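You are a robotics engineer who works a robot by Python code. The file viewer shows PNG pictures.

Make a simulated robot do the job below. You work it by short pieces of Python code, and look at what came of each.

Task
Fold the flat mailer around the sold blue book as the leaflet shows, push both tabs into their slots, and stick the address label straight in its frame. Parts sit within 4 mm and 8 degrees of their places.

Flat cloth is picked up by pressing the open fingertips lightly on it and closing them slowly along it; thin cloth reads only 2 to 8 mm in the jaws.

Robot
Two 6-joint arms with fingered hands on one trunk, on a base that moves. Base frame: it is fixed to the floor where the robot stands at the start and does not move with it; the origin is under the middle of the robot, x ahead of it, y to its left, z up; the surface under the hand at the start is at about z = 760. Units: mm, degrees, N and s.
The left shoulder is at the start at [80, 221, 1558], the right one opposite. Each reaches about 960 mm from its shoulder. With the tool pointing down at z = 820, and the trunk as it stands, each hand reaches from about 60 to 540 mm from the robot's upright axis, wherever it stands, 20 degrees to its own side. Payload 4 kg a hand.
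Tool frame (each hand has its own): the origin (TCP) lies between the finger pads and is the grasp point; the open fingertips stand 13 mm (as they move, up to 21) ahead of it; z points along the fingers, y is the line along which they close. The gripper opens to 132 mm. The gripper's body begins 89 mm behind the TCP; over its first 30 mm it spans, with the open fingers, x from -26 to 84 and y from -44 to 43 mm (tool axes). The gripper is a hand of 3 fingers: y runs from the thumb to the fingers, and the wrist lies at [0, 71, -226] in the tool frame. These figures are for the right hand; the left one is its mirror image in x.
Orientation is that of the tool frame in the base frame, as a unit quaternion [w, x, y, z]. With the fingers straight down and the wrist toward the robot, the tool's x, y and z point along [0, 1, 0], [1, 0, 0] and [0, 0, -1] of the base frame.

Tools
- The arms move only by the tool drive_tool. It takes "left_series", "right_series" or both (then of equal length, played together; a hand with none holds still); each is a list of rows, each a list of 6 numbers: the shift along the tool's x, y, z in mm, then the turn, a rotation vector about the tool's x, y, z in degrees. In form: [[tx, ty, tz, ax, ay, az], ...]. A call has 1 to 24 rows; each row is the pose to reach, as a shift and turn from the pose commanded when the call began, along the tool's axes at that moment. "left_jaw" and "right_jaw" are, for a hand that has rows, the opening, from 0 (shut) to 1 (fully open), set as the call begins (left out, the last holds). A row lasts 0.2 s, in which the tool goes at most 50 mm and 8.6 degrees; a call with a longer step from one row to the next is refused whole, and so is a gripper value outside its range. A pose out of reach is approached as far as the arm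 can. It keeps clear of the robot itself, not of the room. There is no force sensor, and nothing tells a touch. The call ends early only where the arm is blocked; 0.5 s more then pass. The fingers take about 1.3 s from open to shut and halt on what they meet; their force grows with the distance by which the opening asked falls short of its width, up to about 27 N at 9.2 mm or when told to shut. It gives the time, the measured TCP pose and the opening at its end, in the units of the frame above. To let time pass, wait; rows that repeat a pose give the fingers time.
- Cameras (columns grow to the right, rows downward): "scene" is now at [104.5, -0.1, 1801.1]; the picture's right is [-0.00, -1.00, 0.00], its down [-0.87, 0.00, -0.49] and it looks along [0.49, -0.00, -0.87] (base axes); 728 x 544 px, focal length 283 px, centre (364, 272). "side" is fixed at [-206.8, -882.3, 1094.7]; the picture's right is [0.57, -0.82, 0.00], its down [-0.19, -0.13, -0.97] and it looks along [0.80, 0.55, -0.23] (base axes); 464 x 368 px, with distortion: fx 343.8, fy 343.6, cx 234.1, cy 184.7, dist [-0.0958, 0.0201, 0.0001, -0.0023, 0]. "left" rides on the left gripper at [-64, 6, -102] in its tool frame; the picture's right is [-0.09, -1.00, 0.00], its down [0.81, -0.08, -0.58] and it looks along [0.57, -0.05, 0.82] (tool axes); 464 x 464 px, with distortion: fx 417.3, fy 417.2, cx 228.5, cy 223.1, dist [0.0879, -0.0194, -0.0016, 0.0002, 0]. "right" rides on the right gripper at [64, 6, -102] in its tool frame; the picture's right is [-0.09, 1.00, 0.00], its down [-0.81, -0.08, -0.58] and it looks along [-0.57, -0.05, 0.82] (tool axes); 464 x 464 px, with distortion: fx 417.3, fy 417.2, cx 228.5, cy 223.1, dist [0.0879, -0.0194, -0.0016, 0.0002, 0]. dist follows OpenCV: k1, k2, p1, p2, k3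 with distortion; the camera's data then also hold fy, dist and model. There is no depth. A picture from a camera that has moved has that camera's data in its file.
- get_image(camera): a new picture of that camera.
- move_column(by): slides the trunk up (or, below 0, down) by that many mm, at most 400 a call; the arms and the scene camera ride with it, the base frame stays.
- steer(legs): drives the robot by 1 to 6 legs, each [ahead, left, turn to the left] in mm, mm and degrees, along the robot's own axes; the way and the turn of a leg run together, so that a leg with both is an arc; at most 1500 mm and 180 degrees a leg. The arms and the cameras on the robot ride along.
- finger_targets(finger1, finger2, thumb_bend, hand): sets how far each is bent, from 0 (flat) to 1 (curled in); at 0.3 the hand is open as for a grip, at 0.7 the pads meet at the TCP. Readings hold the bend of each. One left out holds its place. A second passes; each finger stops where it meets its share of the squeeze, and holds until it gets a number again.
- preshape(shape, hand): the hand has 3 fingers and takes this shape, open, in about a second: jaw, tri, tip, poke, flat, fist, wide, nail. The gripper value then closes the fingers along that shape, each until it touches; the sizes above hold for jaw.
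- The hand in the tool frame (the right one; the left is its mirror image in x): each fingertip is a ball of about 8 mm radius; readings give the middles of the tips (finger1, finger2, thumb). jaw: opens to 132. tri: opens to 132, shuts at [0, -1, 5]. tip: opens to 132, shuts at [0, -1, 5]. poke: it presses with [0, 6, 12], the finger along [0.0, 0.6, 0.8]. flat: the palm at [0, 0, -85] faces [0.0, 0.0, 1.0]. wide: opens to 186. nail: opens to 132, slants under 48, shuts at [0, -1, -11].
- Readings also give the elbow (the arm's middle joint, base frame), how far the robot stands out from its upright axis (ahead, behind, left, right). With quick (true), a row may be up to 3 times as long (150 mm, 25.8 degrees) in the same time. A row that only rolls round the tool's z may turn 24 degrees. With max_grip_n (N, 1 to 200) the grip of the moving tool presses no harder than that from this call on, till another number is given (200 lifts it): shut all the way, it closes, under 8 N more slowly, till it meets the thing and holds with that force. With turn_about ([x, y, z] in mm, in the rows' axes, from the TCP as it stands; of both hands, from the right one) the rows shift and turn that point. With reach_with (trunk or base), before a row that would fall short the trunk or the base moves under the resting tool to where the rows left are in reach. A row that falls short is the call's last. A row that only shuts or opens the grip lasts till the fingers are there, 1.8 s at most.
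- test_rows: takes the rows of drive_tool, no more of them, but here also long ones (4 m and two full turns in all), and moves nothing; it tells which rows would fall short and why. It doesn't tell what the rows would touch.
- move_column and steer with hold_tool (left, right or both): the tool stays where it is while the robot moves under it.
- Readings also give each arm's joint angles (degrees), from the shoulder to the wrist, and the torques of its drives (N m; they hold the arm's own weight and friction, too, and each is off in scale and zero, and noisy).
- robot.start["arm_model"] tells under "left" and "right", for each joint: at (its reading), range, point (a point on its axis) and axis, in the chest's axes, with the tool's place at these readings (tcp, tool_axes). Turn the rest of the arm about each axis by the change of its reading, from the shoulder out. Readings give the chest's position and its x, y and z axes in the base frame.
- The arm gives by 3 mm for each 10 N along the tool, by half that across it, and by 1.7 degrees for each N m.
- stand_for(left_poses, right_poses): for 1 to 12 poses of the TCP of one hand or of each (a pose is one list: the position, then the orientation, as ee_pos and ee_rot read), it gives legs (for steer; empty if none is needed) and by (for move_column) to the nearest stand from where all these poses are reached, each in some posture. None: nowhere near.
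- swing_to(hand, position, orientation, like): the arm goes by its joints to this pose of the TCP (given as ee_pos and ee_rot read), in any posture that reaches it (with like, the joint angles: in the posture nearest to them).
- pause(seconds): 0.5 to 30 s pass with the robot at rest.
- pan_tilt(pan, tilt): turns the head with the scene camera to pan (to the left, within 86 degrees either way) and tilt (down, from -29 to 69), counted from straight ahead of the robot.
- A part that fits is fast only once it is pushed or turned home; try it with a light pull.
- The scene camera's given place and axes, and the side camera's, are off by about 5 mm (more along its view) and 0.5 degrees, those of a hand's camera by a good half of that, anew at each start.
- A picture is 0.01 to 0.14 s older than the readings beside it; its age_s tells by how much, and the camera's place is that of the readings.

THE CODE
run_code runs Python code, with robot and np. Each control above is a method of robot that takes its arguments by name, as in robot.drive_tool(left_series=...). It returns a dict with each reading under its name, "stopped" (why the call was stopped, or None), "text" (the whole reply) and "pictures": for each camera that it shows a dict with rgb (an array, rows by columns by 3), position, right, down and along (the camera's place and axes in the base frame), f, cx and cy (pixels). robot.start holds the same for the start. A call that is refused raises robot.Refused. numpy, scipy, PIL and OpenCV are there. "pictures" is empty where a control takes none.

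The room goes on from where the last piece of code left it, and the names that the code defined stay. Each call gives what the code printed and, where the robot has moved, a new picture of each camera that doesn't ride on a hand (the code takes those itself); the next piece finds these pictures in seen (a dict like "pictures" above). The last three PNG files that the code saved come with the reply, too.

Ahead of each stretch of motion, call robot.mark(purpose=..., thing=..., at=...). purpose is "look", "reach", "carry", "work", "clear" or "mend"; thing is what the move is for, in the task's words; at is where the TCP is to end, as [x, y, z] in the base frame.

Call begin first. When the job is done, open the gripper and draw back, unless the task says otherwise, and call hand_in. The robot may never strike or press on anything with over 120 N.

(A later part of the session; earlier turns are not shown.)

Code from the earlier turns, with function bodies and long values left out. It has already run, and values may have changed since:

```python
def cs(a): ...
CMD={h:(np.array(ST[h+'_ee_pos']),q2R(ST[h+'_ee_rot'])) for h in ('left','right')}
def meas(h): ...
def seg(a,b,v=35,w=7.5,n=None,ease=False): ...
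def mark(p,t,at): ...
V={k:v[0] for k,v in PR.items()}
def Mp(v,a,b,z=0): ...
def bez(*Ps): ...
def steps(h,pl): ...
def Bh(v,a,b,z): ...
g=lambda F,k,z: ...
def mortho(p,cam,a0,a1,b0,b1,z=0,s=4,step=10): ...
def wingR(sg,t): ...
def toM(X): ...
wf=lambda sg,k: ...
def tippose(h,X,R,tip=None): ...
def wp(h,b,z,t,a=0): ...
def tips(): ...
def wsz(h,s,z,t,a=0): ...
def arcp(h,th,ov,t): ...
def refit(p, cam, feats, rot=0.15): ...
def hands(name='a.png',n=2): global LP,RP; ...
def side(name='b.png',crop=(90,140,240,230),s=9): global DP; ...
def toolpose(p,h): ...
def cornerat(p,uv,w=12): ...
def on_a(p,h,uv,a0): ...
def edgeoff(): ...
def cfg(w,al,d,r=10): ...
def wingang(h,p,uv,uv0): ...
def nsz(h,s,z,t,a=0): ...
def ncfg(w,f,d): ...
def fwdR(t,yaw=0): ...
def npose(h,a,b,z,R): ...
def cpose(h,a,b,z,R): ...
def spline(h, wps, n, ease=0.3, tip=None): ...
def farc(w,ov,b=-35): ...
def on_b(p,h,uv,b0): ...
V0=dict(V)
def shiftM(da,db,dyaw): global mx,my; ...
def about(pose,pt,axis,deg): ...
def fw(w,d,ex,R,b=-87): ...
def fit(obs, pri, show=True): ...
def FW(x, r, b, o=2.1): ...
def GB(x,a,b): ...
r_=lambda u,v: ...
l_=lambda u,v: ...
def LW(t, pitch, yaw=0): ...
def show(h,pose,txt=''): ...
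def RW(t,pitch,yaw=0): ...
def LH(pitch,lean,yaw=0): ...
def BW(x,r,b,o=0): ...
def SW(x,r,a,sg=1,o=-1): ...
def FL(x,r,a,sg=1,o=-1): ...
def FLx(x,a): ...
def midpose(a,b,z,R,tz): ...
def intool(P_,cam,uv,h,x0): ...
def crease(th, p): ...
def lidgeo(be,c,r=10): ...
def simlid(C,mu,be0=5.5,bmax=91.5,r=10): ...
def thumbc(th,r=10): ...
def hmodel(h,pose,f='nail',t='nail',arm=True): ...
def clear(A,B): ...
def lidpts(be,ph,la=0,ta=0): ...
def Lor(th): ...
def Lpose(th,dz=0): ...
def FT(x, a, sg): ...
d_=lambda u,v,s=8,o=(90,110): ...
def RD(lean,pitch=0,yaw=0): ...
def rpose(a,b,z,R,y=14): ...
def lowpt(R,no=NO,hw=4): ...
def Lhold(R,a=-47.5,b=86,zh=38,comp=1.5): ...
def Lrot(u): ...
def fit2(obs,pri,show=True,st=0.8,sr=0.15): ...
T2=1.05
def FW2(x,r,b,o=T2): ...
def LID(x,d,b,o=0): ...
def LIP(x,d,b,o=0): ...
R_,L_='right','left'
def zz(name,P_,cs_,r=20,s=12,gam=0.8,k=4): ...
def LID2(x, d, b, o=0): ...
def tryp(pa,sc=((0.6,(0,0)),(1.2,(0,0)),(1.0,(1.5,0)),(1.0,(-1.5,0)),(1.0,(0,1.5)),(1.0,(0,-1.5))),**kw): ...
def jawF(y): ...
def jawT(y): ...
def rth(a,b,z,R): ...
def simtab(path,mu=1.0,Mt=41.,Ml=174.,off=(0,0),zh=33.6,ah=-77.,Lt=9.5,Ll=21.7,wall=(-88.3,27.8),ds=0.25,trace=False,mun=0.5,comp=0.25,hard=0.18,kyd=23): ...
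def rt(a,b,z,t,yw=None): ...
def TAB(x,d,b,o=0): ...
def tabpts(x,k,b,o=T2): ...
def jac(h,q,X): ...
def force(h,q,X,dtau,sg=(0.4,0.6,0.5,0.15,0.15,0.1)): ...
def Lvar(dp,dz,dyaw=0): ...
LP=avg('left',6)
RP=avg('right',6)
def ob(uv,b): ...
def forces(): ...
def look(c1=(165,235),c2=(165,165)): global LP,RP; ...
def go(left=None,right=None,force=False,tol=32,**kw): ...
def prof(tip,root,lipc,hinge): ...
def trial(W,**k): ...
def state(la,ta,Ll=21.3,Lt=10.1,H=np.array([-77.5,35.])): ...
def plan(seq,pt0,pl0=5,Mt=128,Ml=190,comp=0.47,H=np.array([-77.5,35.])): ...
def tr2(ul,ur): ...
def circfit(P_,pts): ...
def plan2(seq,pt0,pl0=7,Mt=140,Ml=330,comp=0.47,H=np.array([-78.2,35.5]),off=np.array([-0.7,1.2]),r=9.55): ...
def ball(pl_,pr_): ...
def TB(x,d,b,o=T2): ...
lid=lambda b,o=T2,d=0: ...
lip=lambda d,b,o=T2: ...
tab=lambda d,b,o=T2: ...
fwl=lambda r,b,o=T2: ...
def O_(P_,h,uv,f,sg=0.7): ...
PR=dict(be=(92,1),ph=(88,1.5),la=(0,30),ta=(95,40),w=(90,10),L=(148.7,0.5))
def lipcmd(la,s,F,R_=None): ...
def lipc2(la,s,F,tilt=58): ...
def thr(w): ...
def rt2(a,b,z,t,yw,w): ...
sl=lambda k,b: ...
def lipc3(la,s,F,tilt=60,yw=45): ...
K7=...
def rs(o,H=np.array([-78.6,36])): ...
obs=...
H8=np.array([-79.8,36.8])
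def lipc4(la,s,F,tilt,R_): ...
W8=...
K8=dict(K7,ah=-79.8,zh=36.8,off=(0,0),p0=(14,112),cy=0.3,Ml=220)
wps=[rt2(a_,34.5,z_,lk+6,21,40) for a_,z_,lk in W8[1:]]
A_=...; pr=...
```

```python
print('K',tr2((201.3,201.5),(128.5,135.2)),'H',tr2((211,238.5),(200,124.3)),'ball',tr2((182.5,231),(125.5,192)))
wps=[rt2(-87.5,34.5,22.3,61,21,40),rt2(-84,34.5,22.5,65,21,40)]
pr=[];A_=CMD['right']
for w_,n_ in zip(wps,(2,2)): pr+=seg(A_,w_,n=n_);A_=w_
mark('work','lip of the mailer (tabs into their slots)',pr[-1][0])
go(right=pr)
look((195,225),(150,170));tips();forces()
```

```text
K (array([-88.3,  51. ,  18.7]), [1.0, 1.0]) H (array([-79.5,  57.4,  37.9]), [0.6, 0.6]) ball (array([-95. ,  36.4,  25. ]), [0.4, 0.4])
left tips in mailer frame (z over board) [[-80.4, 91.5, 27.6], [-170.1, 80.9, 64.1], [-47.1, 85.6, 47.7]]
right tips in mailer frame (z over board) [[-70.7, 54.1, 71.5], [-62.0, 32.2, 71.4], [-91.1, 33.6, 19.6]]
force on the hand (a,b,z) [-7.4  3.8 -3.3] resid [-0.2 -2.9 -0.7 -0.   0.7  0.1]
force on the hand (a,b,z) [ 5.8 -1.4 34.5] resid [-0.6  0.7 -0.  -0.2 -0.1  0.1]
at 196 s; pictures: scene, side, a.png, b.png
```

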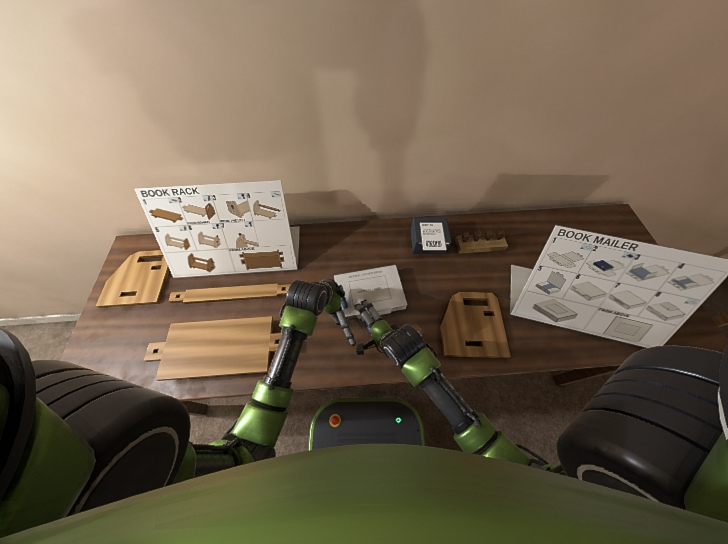

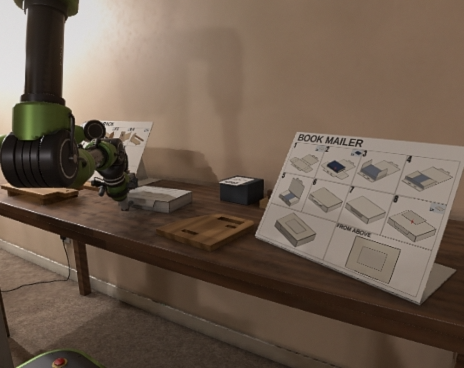

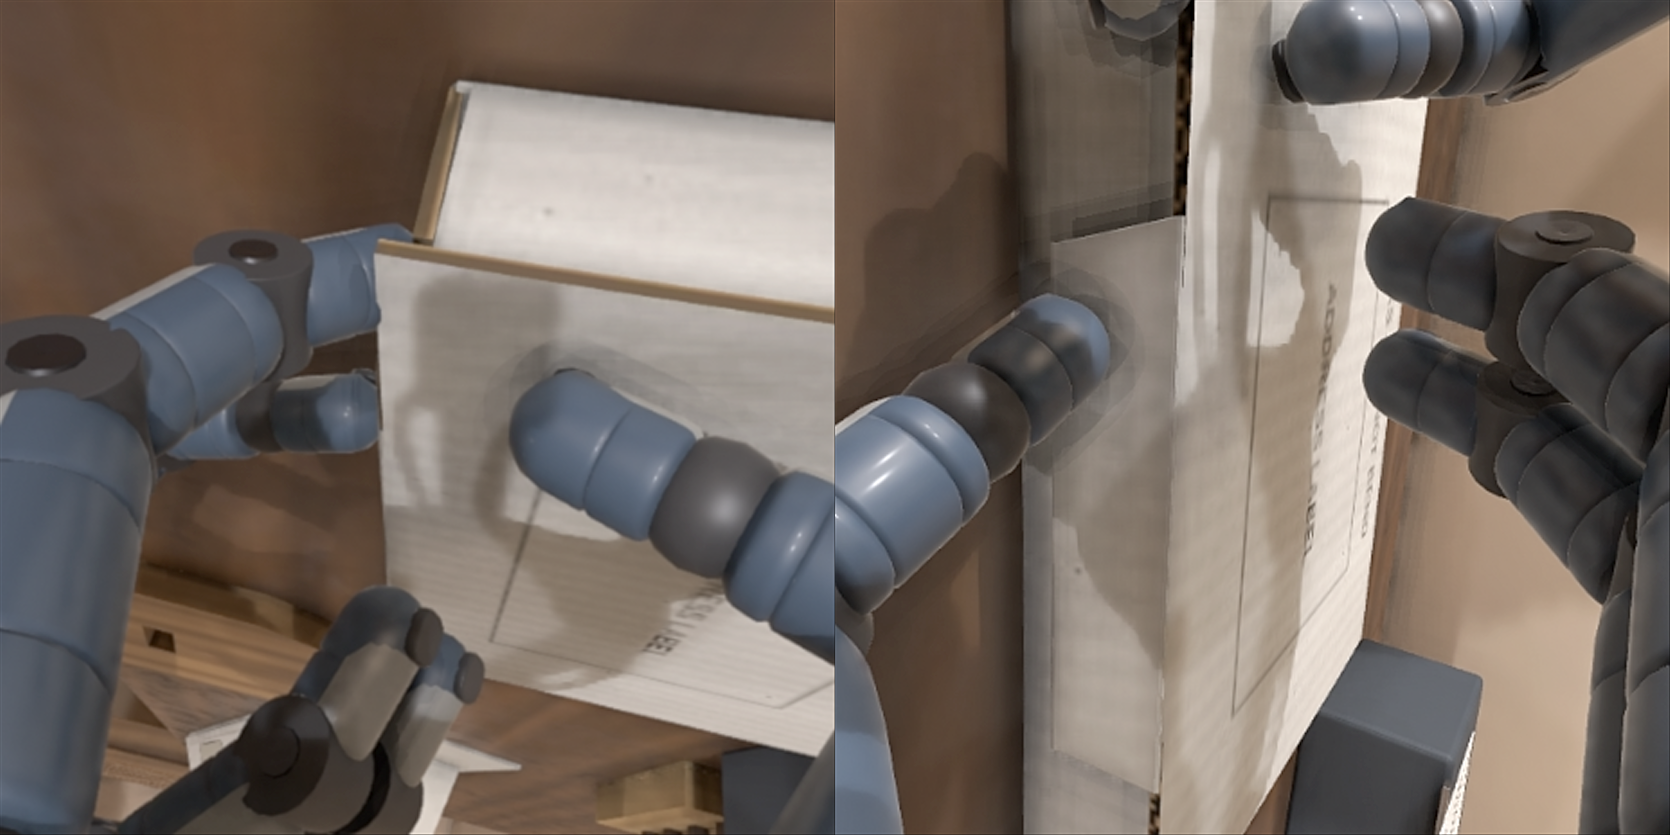

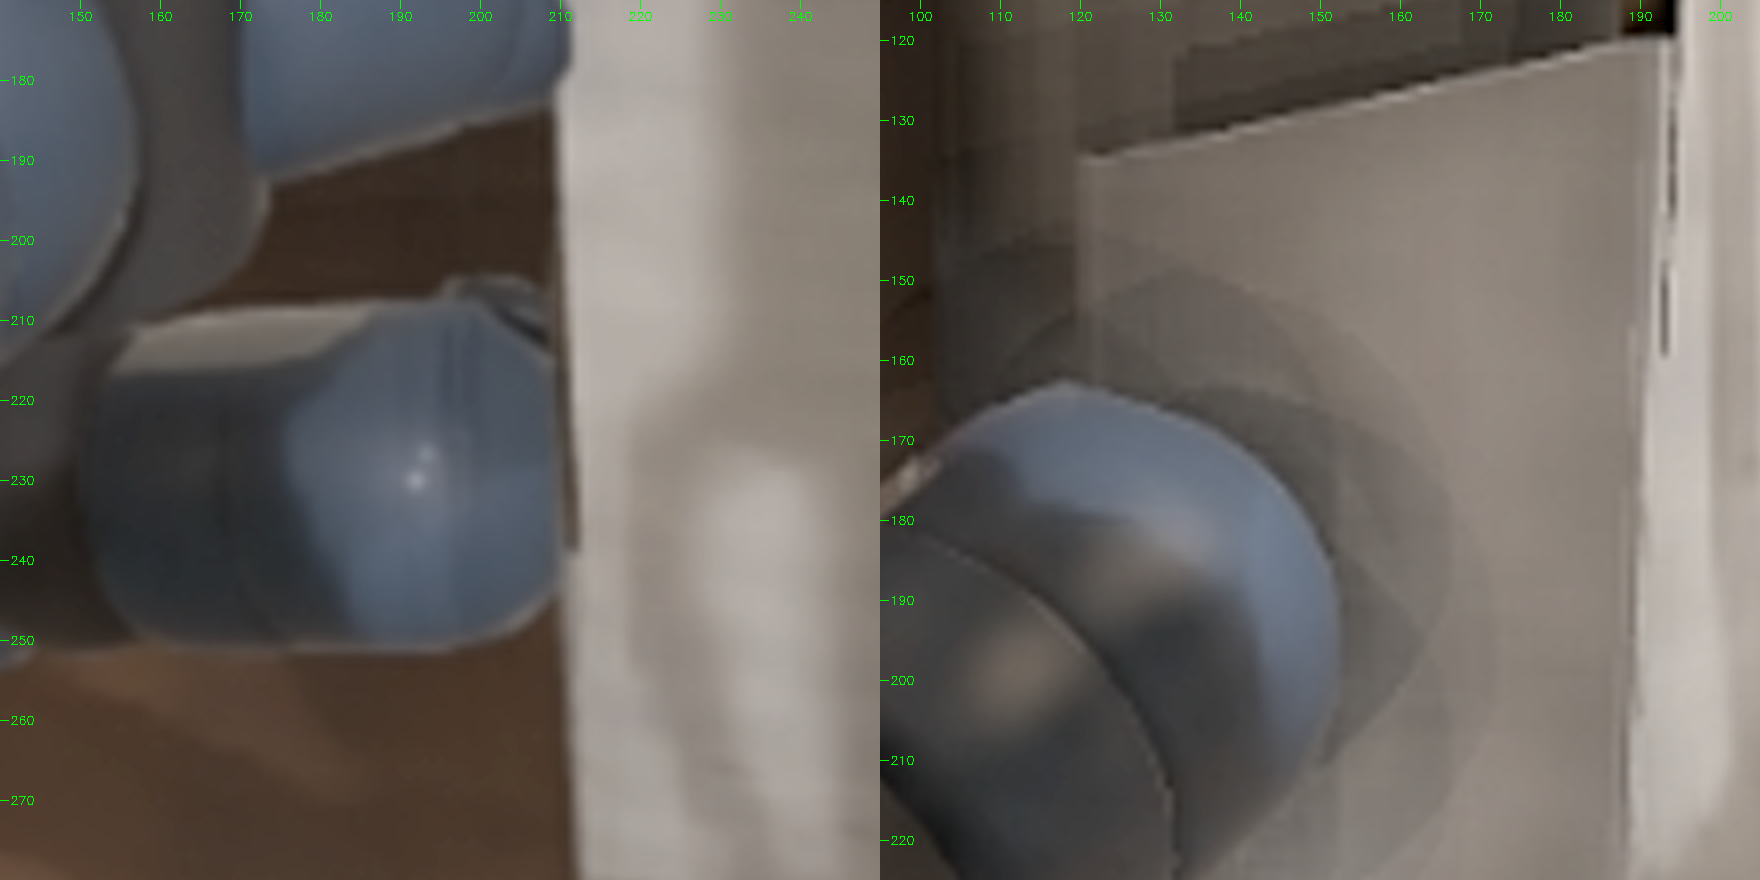

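```python
zz('b.png',RP,[(122,135),(192,120),(122,415),(180,440)],r=14,s=16,gam=0.7)
obs=[O_(LP,L_,(207.2,140),lid(105.5),1.2),O_(LP,L_,(250,47.3),fwl(1.5,104.4),1.5),O_(LP,L_,(212.3,239.2),lid(56.2)),O_(LP,L_,(217.7,364.5),lid(-105.5),1),
O_(LP,L_,[(208,196),(209,215)],lambda x:[LIP(x,0,56.2,T2),LIP(x,20.8,50.5,T2)],1.0),
O_(RP,R_,(194.5,119.3),lid(56.2),1),O_(RP,R_,(122.5,134.7),lip(20.8,50.5)),O_(RP,R_,(123,416),lip(20.8,-50.5),1.5),O_(RP,R_,(181,440),lid(-56.2),1)]
x=fit2(obs,dict(PR,la=(72,30),w=(91,1)))
print('ball',tr2((192,229),(123,192.5)),'cmd',toM(CMD['right'][0]+CMD['right'][1]@thr(40)),'hand',toM(meas('right')[0]+meas('right')[1]@thr(40)))
```

```text
da=-1.1(0.8) db=-0.8(0.8) dy=-0.2(0.2) dz=-0.1(0.3) be=91.9(0.7) ph=87.8(0.7) la=74.9(1.0) ta=95.0(40.0) w=91.0(1.0) L=148.7(0.4) 
 res [2.7, 1.1, 0.9, 0.9, 0.2, 0.8, 1.0, 0.9, 0.4] 
 cam [0.5, 0.4, -0.2, 0.0, -0.1, 0.0, -0.5, -0.3, 1.5, 0.1, -0.0, -0.1]
ball (array([-92.3,  34.7,  22.2]), [0.5, 0.5]) cmd [-83.7  34.5  22.3] hand [-90.2  34.   21.2]
at 196 s; pictures: b.png
```

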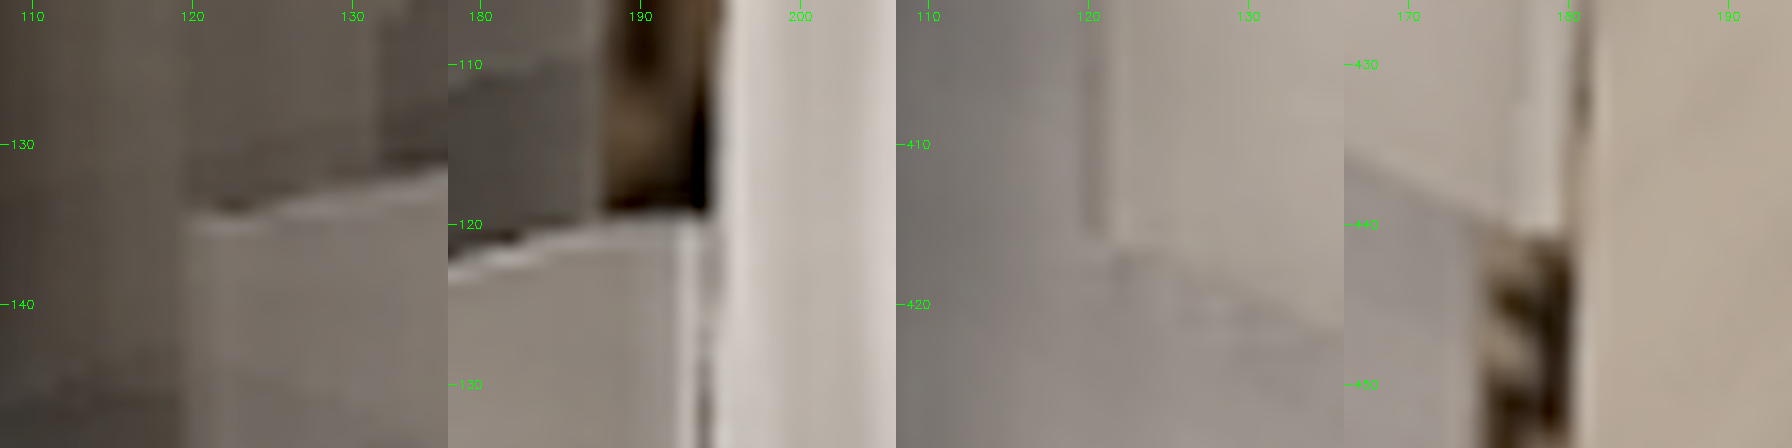

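```python
pr=seg(CMD['right'],rt2(-80.8,35,22.0,66,21,40),n=2)
mark('work','lip of the mailer (tabs into their slots)',pr[-1][0])
go(right=pr)
look((195,225),(150,170));tips();forces();print('hand',toM(meas('right')[0]+meas('right')[1]@thr(40)))
```

```text
left tips in mailer frame (z over board) [[-79.1, 92.6, 27.6], [-168.8, 82.0, 64.1], [-45.9, 86.7, 47.7]]
right tips in mailer frame (z over board) [[-70.3, 53.8, 70.3], [-61.6, 31.9, 70.3], [-90.2, 33.6, 19.7]]
force on the hand (a,b,z) [-12.9   1.1  -1.2] resid [-0.2 -2.6 -0.7 -0.1  0.6  0. ]
force on the hand (a,b,z) [ 6.4 -0.5 34.8] resid [-0.6  0.8 -0.  -0.2 -0.1  0.1]
hand [-89.2  33.8  19.7]
at 197 s; pictures: scene, side, a.png, b.png
```

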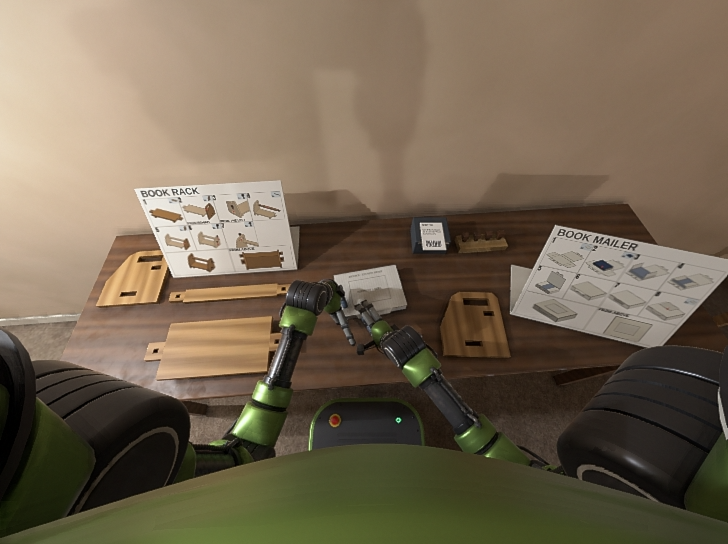

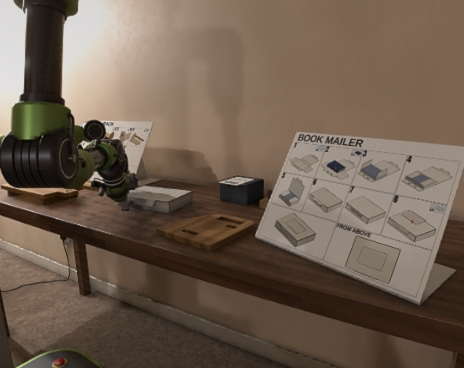

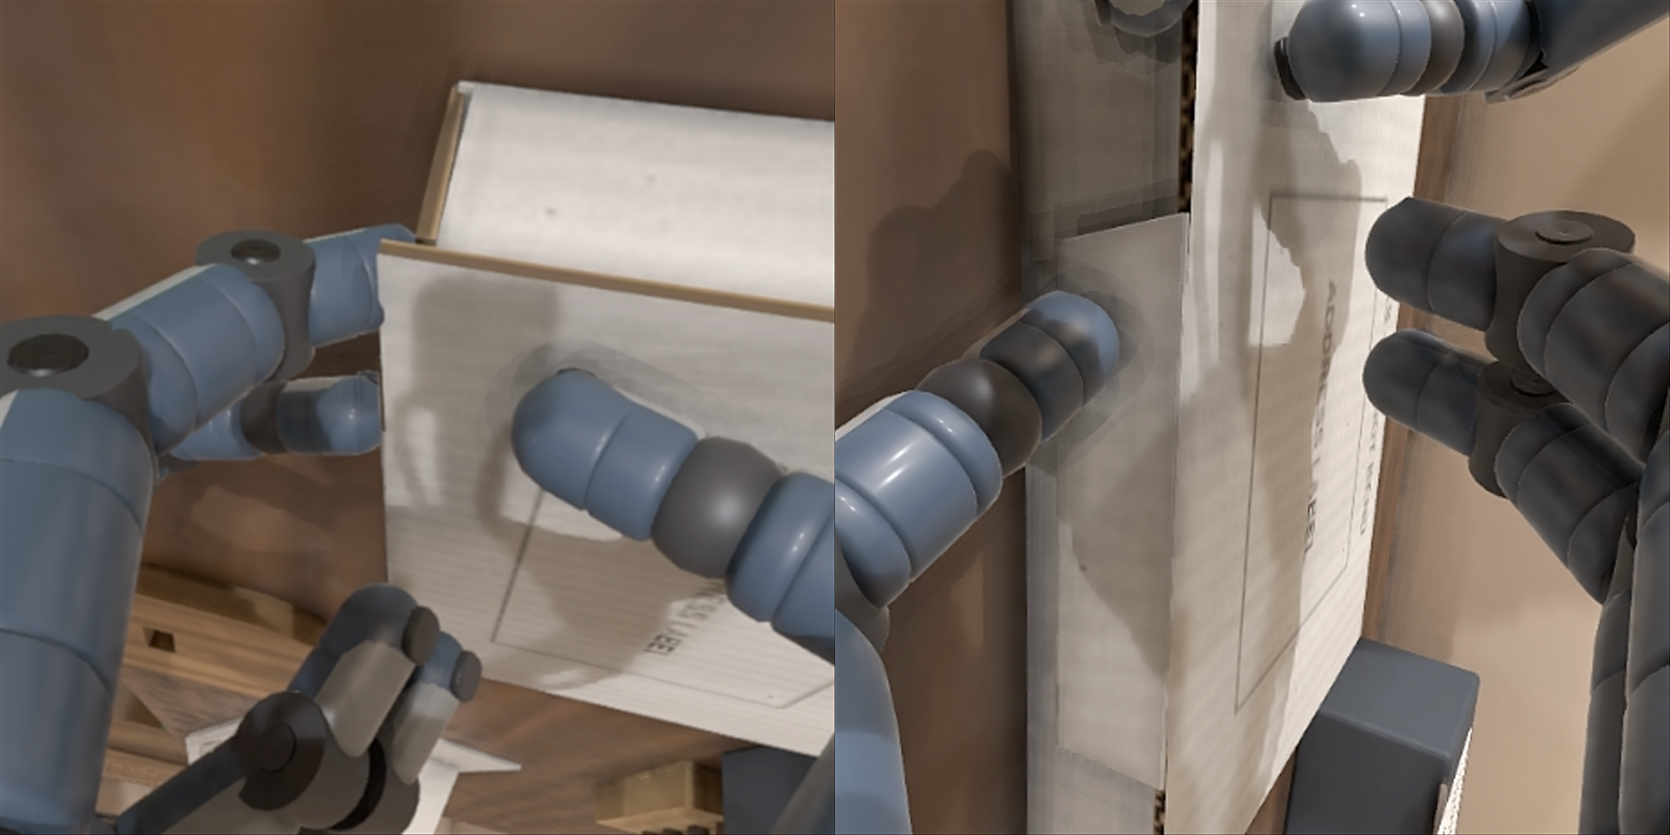

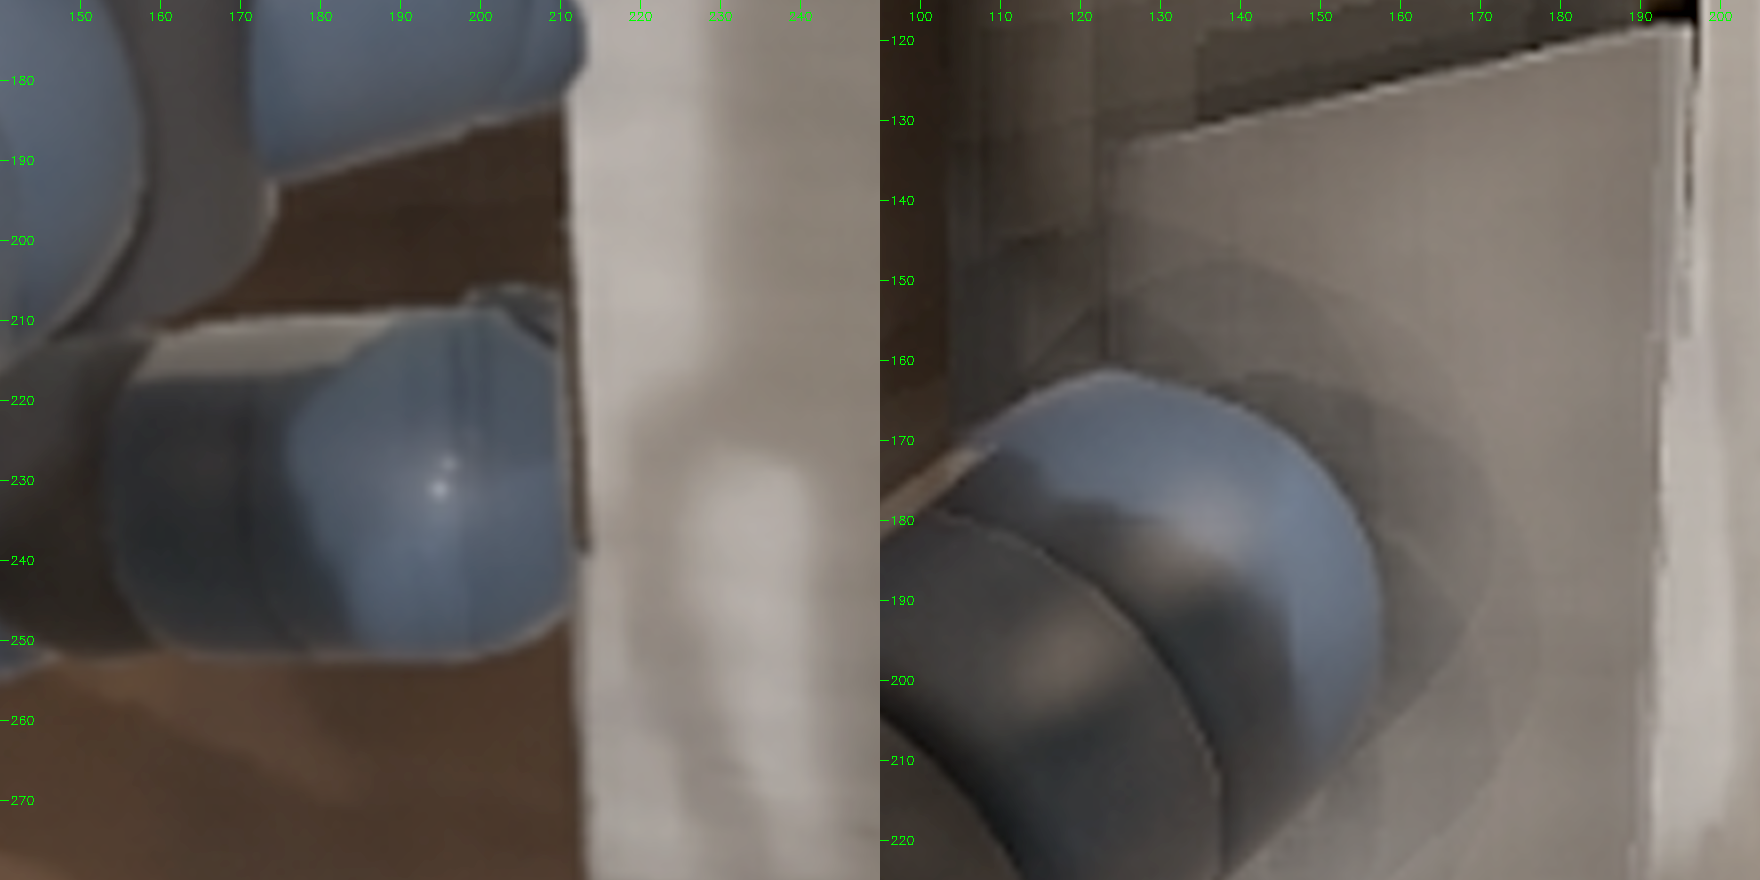

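```python
pr=seg(CMD['right'],rt2(-76.5,37,19.8,66,21,40),n=3)
mark('work','lip of the mailer (tabs into their slots)',pr[-1][0])
go(right=pr)
look((195,225),(150,170));tips();forces();print('hand',toM(meas('right')[0]+meas('right')[1]@thr(40)))
```

```text
left tips in mailer frame (z over board) [[-78.4, 90.6, 28.2], [-169.4, 80.4, 64.2], [-46.4, 85.7, 48.5]]
right tips in mailer frame (z over board) [[-67.5, 54.3, 68.8], [-58.8, 32.4, 68.9], [-86.8, 33.1, 18.4]]
force on the hand (a,b,z) [-16.2  -3.7   1.1] resid [-0.3 -2.  -0.5 -0.1  0.5  0.1]
force on the hand (a,b,z) [ 8.3  2.3 34. ] resid [-0.2  1.  -0.3 -0.1 -0.2  0. ]
hand [-86.5  34.   18.3]
at 198 s; pictures: scene, side, a.png, b.png
```

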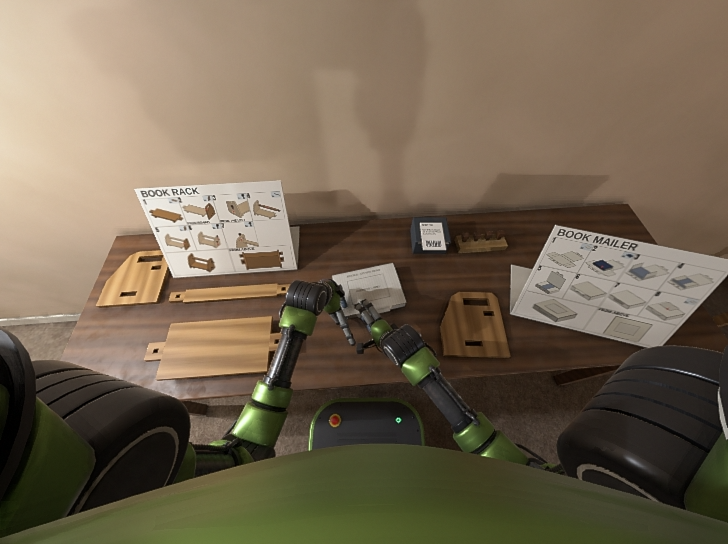

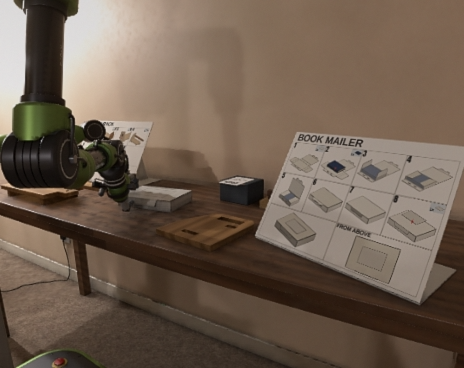

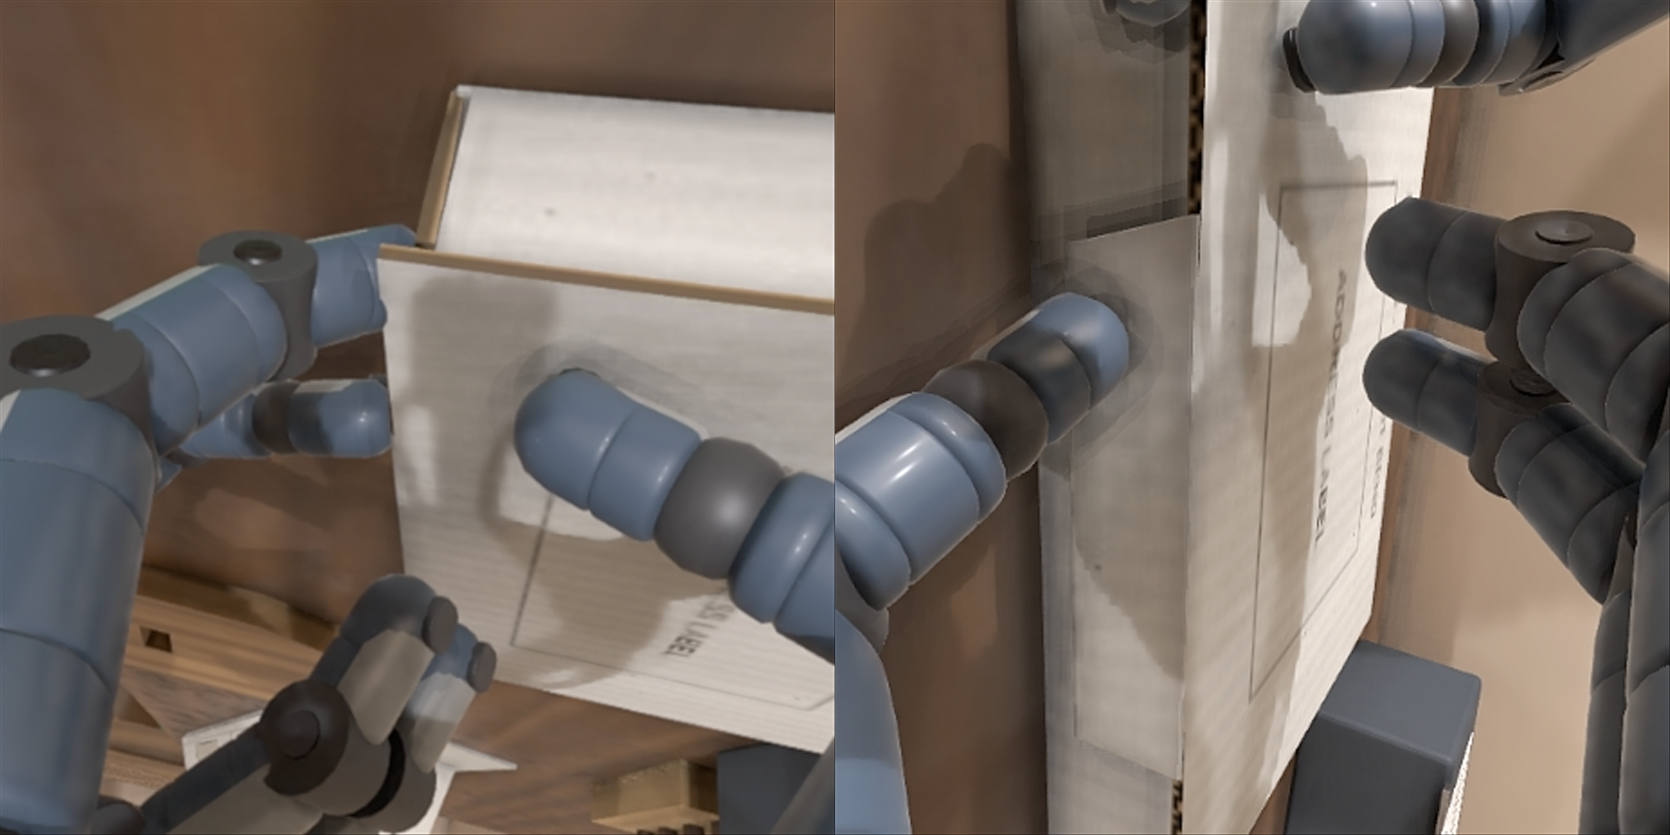

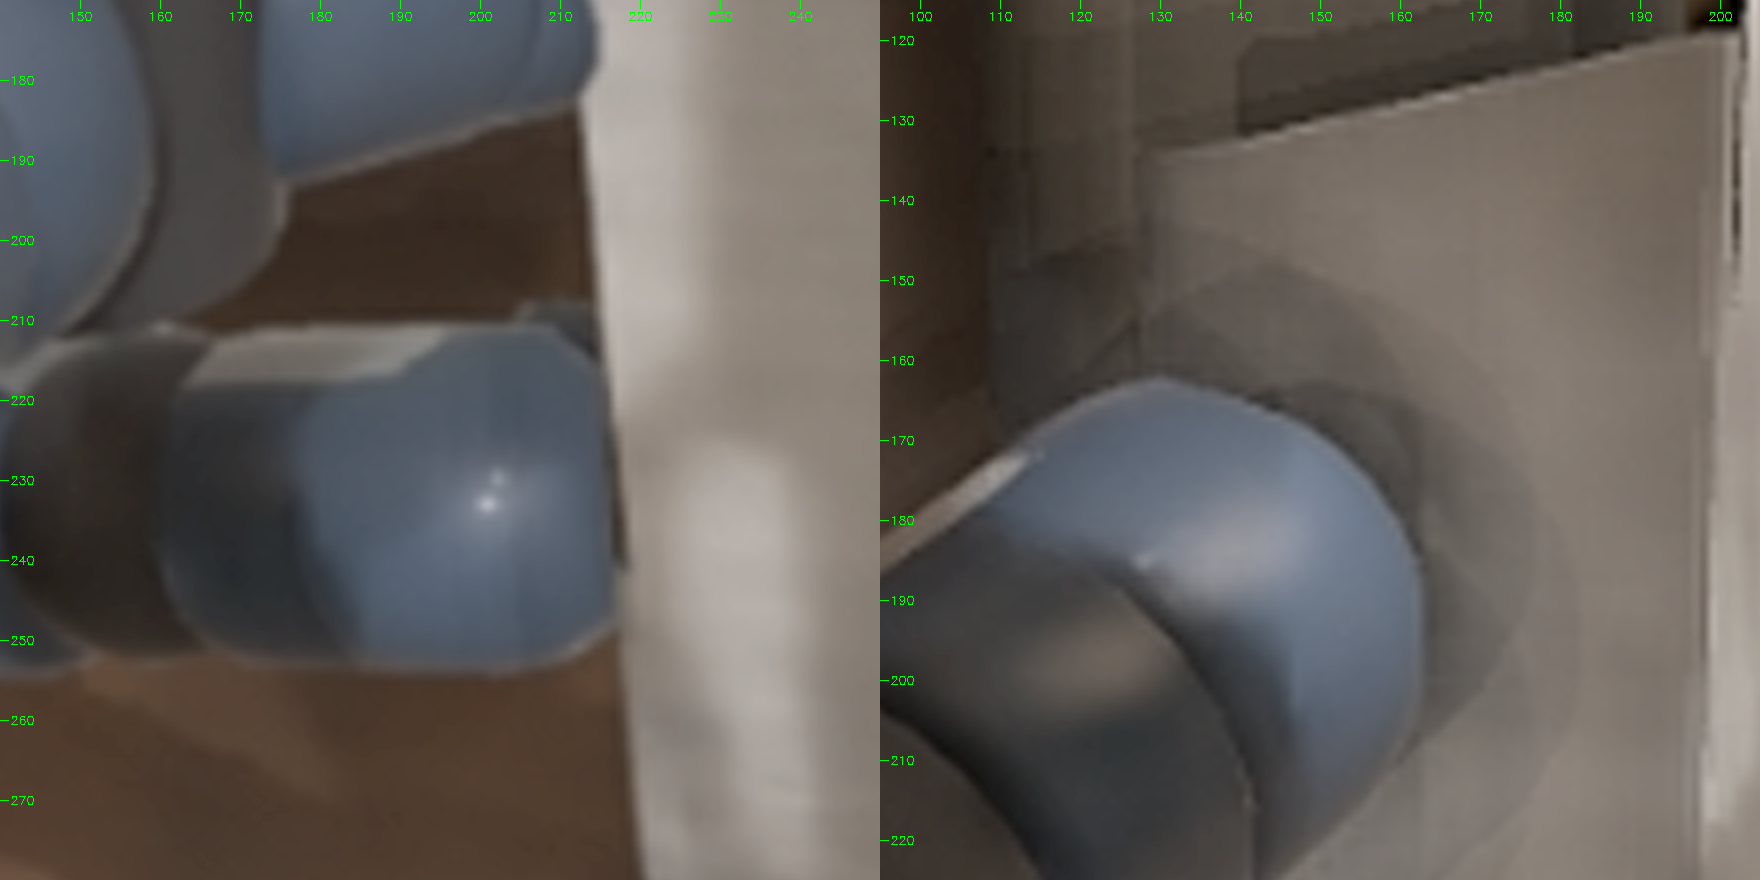

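```python
zz('a.png',LP,[(210,142),(252,50),(218,240),(226,362)],r=14,s=16,gam=0.7)
zz('b.png',RP,[(130,135),(200,120),(133,408),(192,433)],r=14,s=16,gam=0.7)
```

```text
at 198 s; pictures: a.png, b.png
```

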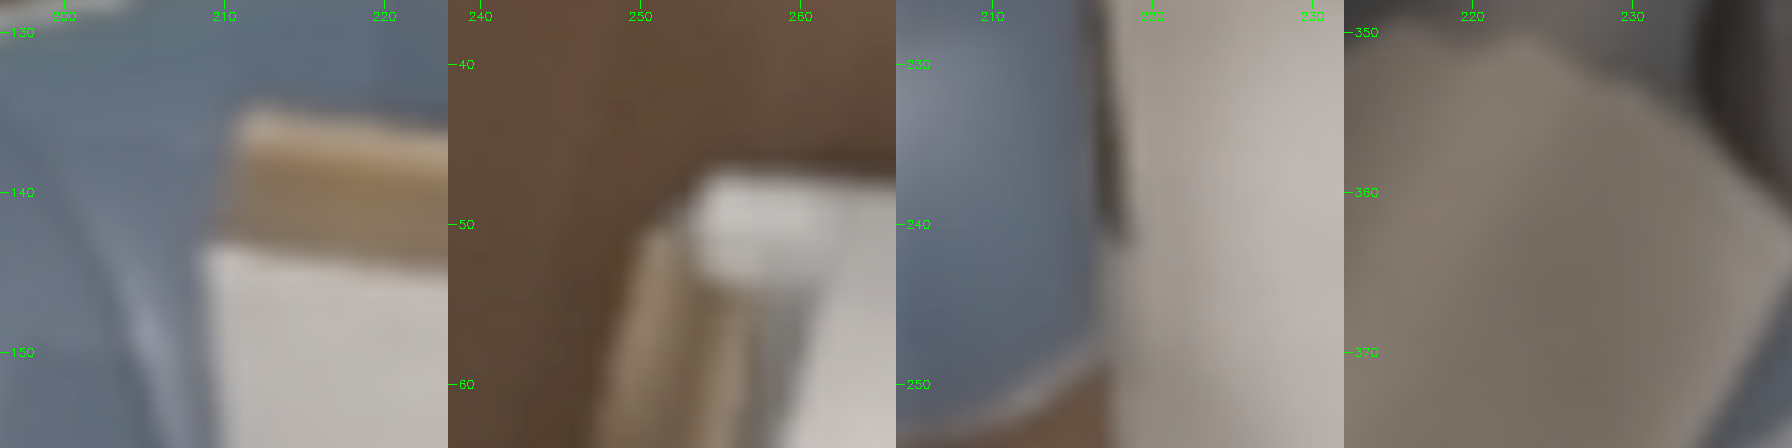

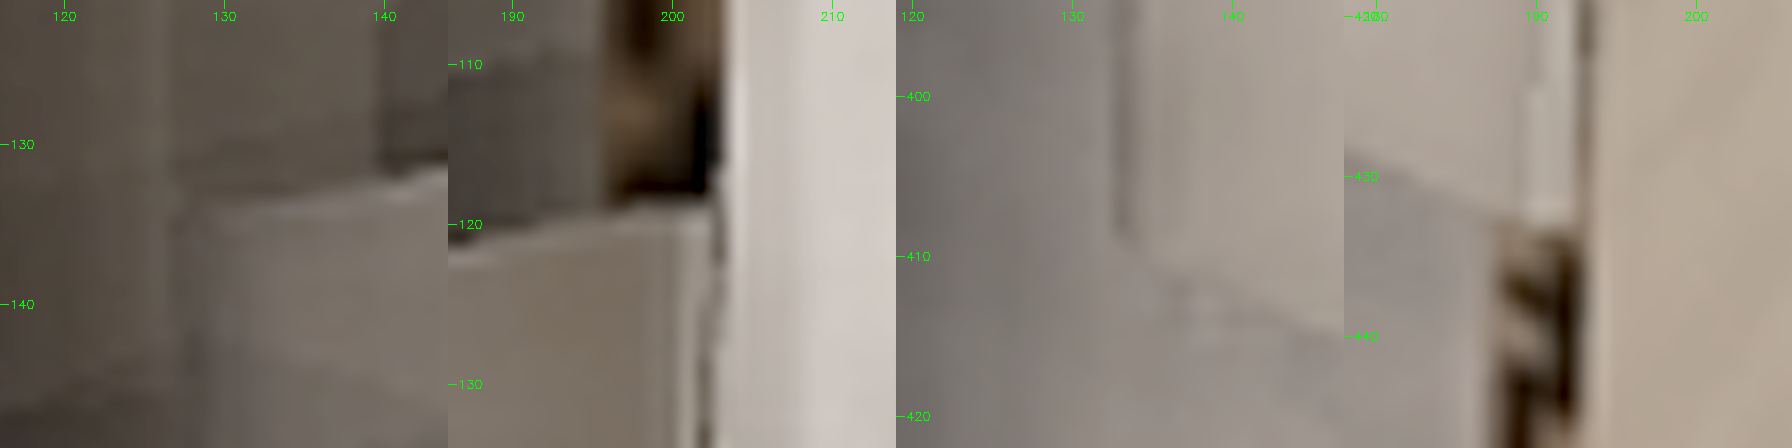

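```python
obs=[O_(LP,L_,(208.6,143.3),lid(105.5),1.2),O_(LP,L_,(250,50.5),fwl(1.5,104.4),1.5),O_(LP,L_,(218.5,241),lid(56.2)),O_(LP,L_,[(213,185),(224,320)],lambda x:[LID(x,x['L'],100,T2),LID(x,x['L'],-100,T2)],1.5),
O_(RP,R_,(202.7,118.3),lid(56.2),1),O_(RP,R_,(130,134),lip(20.8,50.5)),O_(RP,R_,(135,410.5),lip(20.8,-50.5),1.2),O_(RP,R_,(193,433),lid(-56.2),1)]
x=fit2(obs,dict(PR,la=(72,30),w=(91,1)))
print('ball',tr2((201,231.5),(133.5,192.5)),'cmd',toM(CMD['right'][0]+CMD['right'][1]@thr(40)),'hand',toM(meas('right')[0]+meas('right')[1]@thr(40)))
print('mailer centre',Mp(V,x['da'],x['db']),V['ma']+x['dy'],'start',V0['mx'],V0['my'],V0['ma'])
```

```text
da=3.5(0.8) db=2.9(0.9) dy=2.1(0.3) dz=-0.1(0.3) be=91.9(0.7) ph=88.2(0.7) la=75.8(1.7) ta=95.0(40.0) w=91.0(1.0) L=148.6(0.4) 
 res [4.2, 0.7, 1.2, 1.4, 0.6, 0.6, 0.5, 0.4] 
 cam [0.4, 0.8, -0.1, 0.1, -0.1, 0.0, -0.4, -0.9, 0.8, 0.1, -0.0, -0.0]
ball (array([-87.7,  35.4,  21.7]), [0.4, 0.4]) cmd [-76.2  37.   19.6] hand [-86.5  34.   18.3]
mailer centre [590.1  -6.6 763. ] 13.25692394380469 start 566.220944813631 -16.531694416330645 4.2082659996358185
at 198 s; pictures: none, as the robot has not moved
```

```python
shiftM(3.0,2.4,2.0)
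wps=[rt2(-94,33,21,64,21,40),rt2(-106,20,17,60,25,40),rt2(-104,2,12,58,28,40)]
pr=spline('right',wps,7,tip=thr(40));print(steps('right',pr))
mark('mend','tabs of the mailer (square the over-bent tabs)',pr[-1][0])
go(right=pr)
look((190,225),(170,170));tips();forces()
```

```text
(np.float64(7.697556250511003), np.float64(2.367641021512586))
left tips in mailer frame (z over board) [[-77.5, 92.4, 27.4], [-168.4, 85.4, 64.6], [-45.4, 86.2, 48.1]]
right tips in mailer frame (z over board) [[-82.3, 27.7, 57.9], [-71.1, 7.0, 58.1], [-104.1, 1.4, 10.1]]
force on the hand (a,b,z) [ 3.2  1.  -3. ] resid [-0.1 -2.8 -0.1  0.1  0.5  0.1]
force on the hand (a,b,z) [ 6.1  0.3 35.1] resid [-0.5  1.1 -0.1 -0.1 -0.1 -0. ]
at 200 s; pictures: scene, side, a.png, b.png
```

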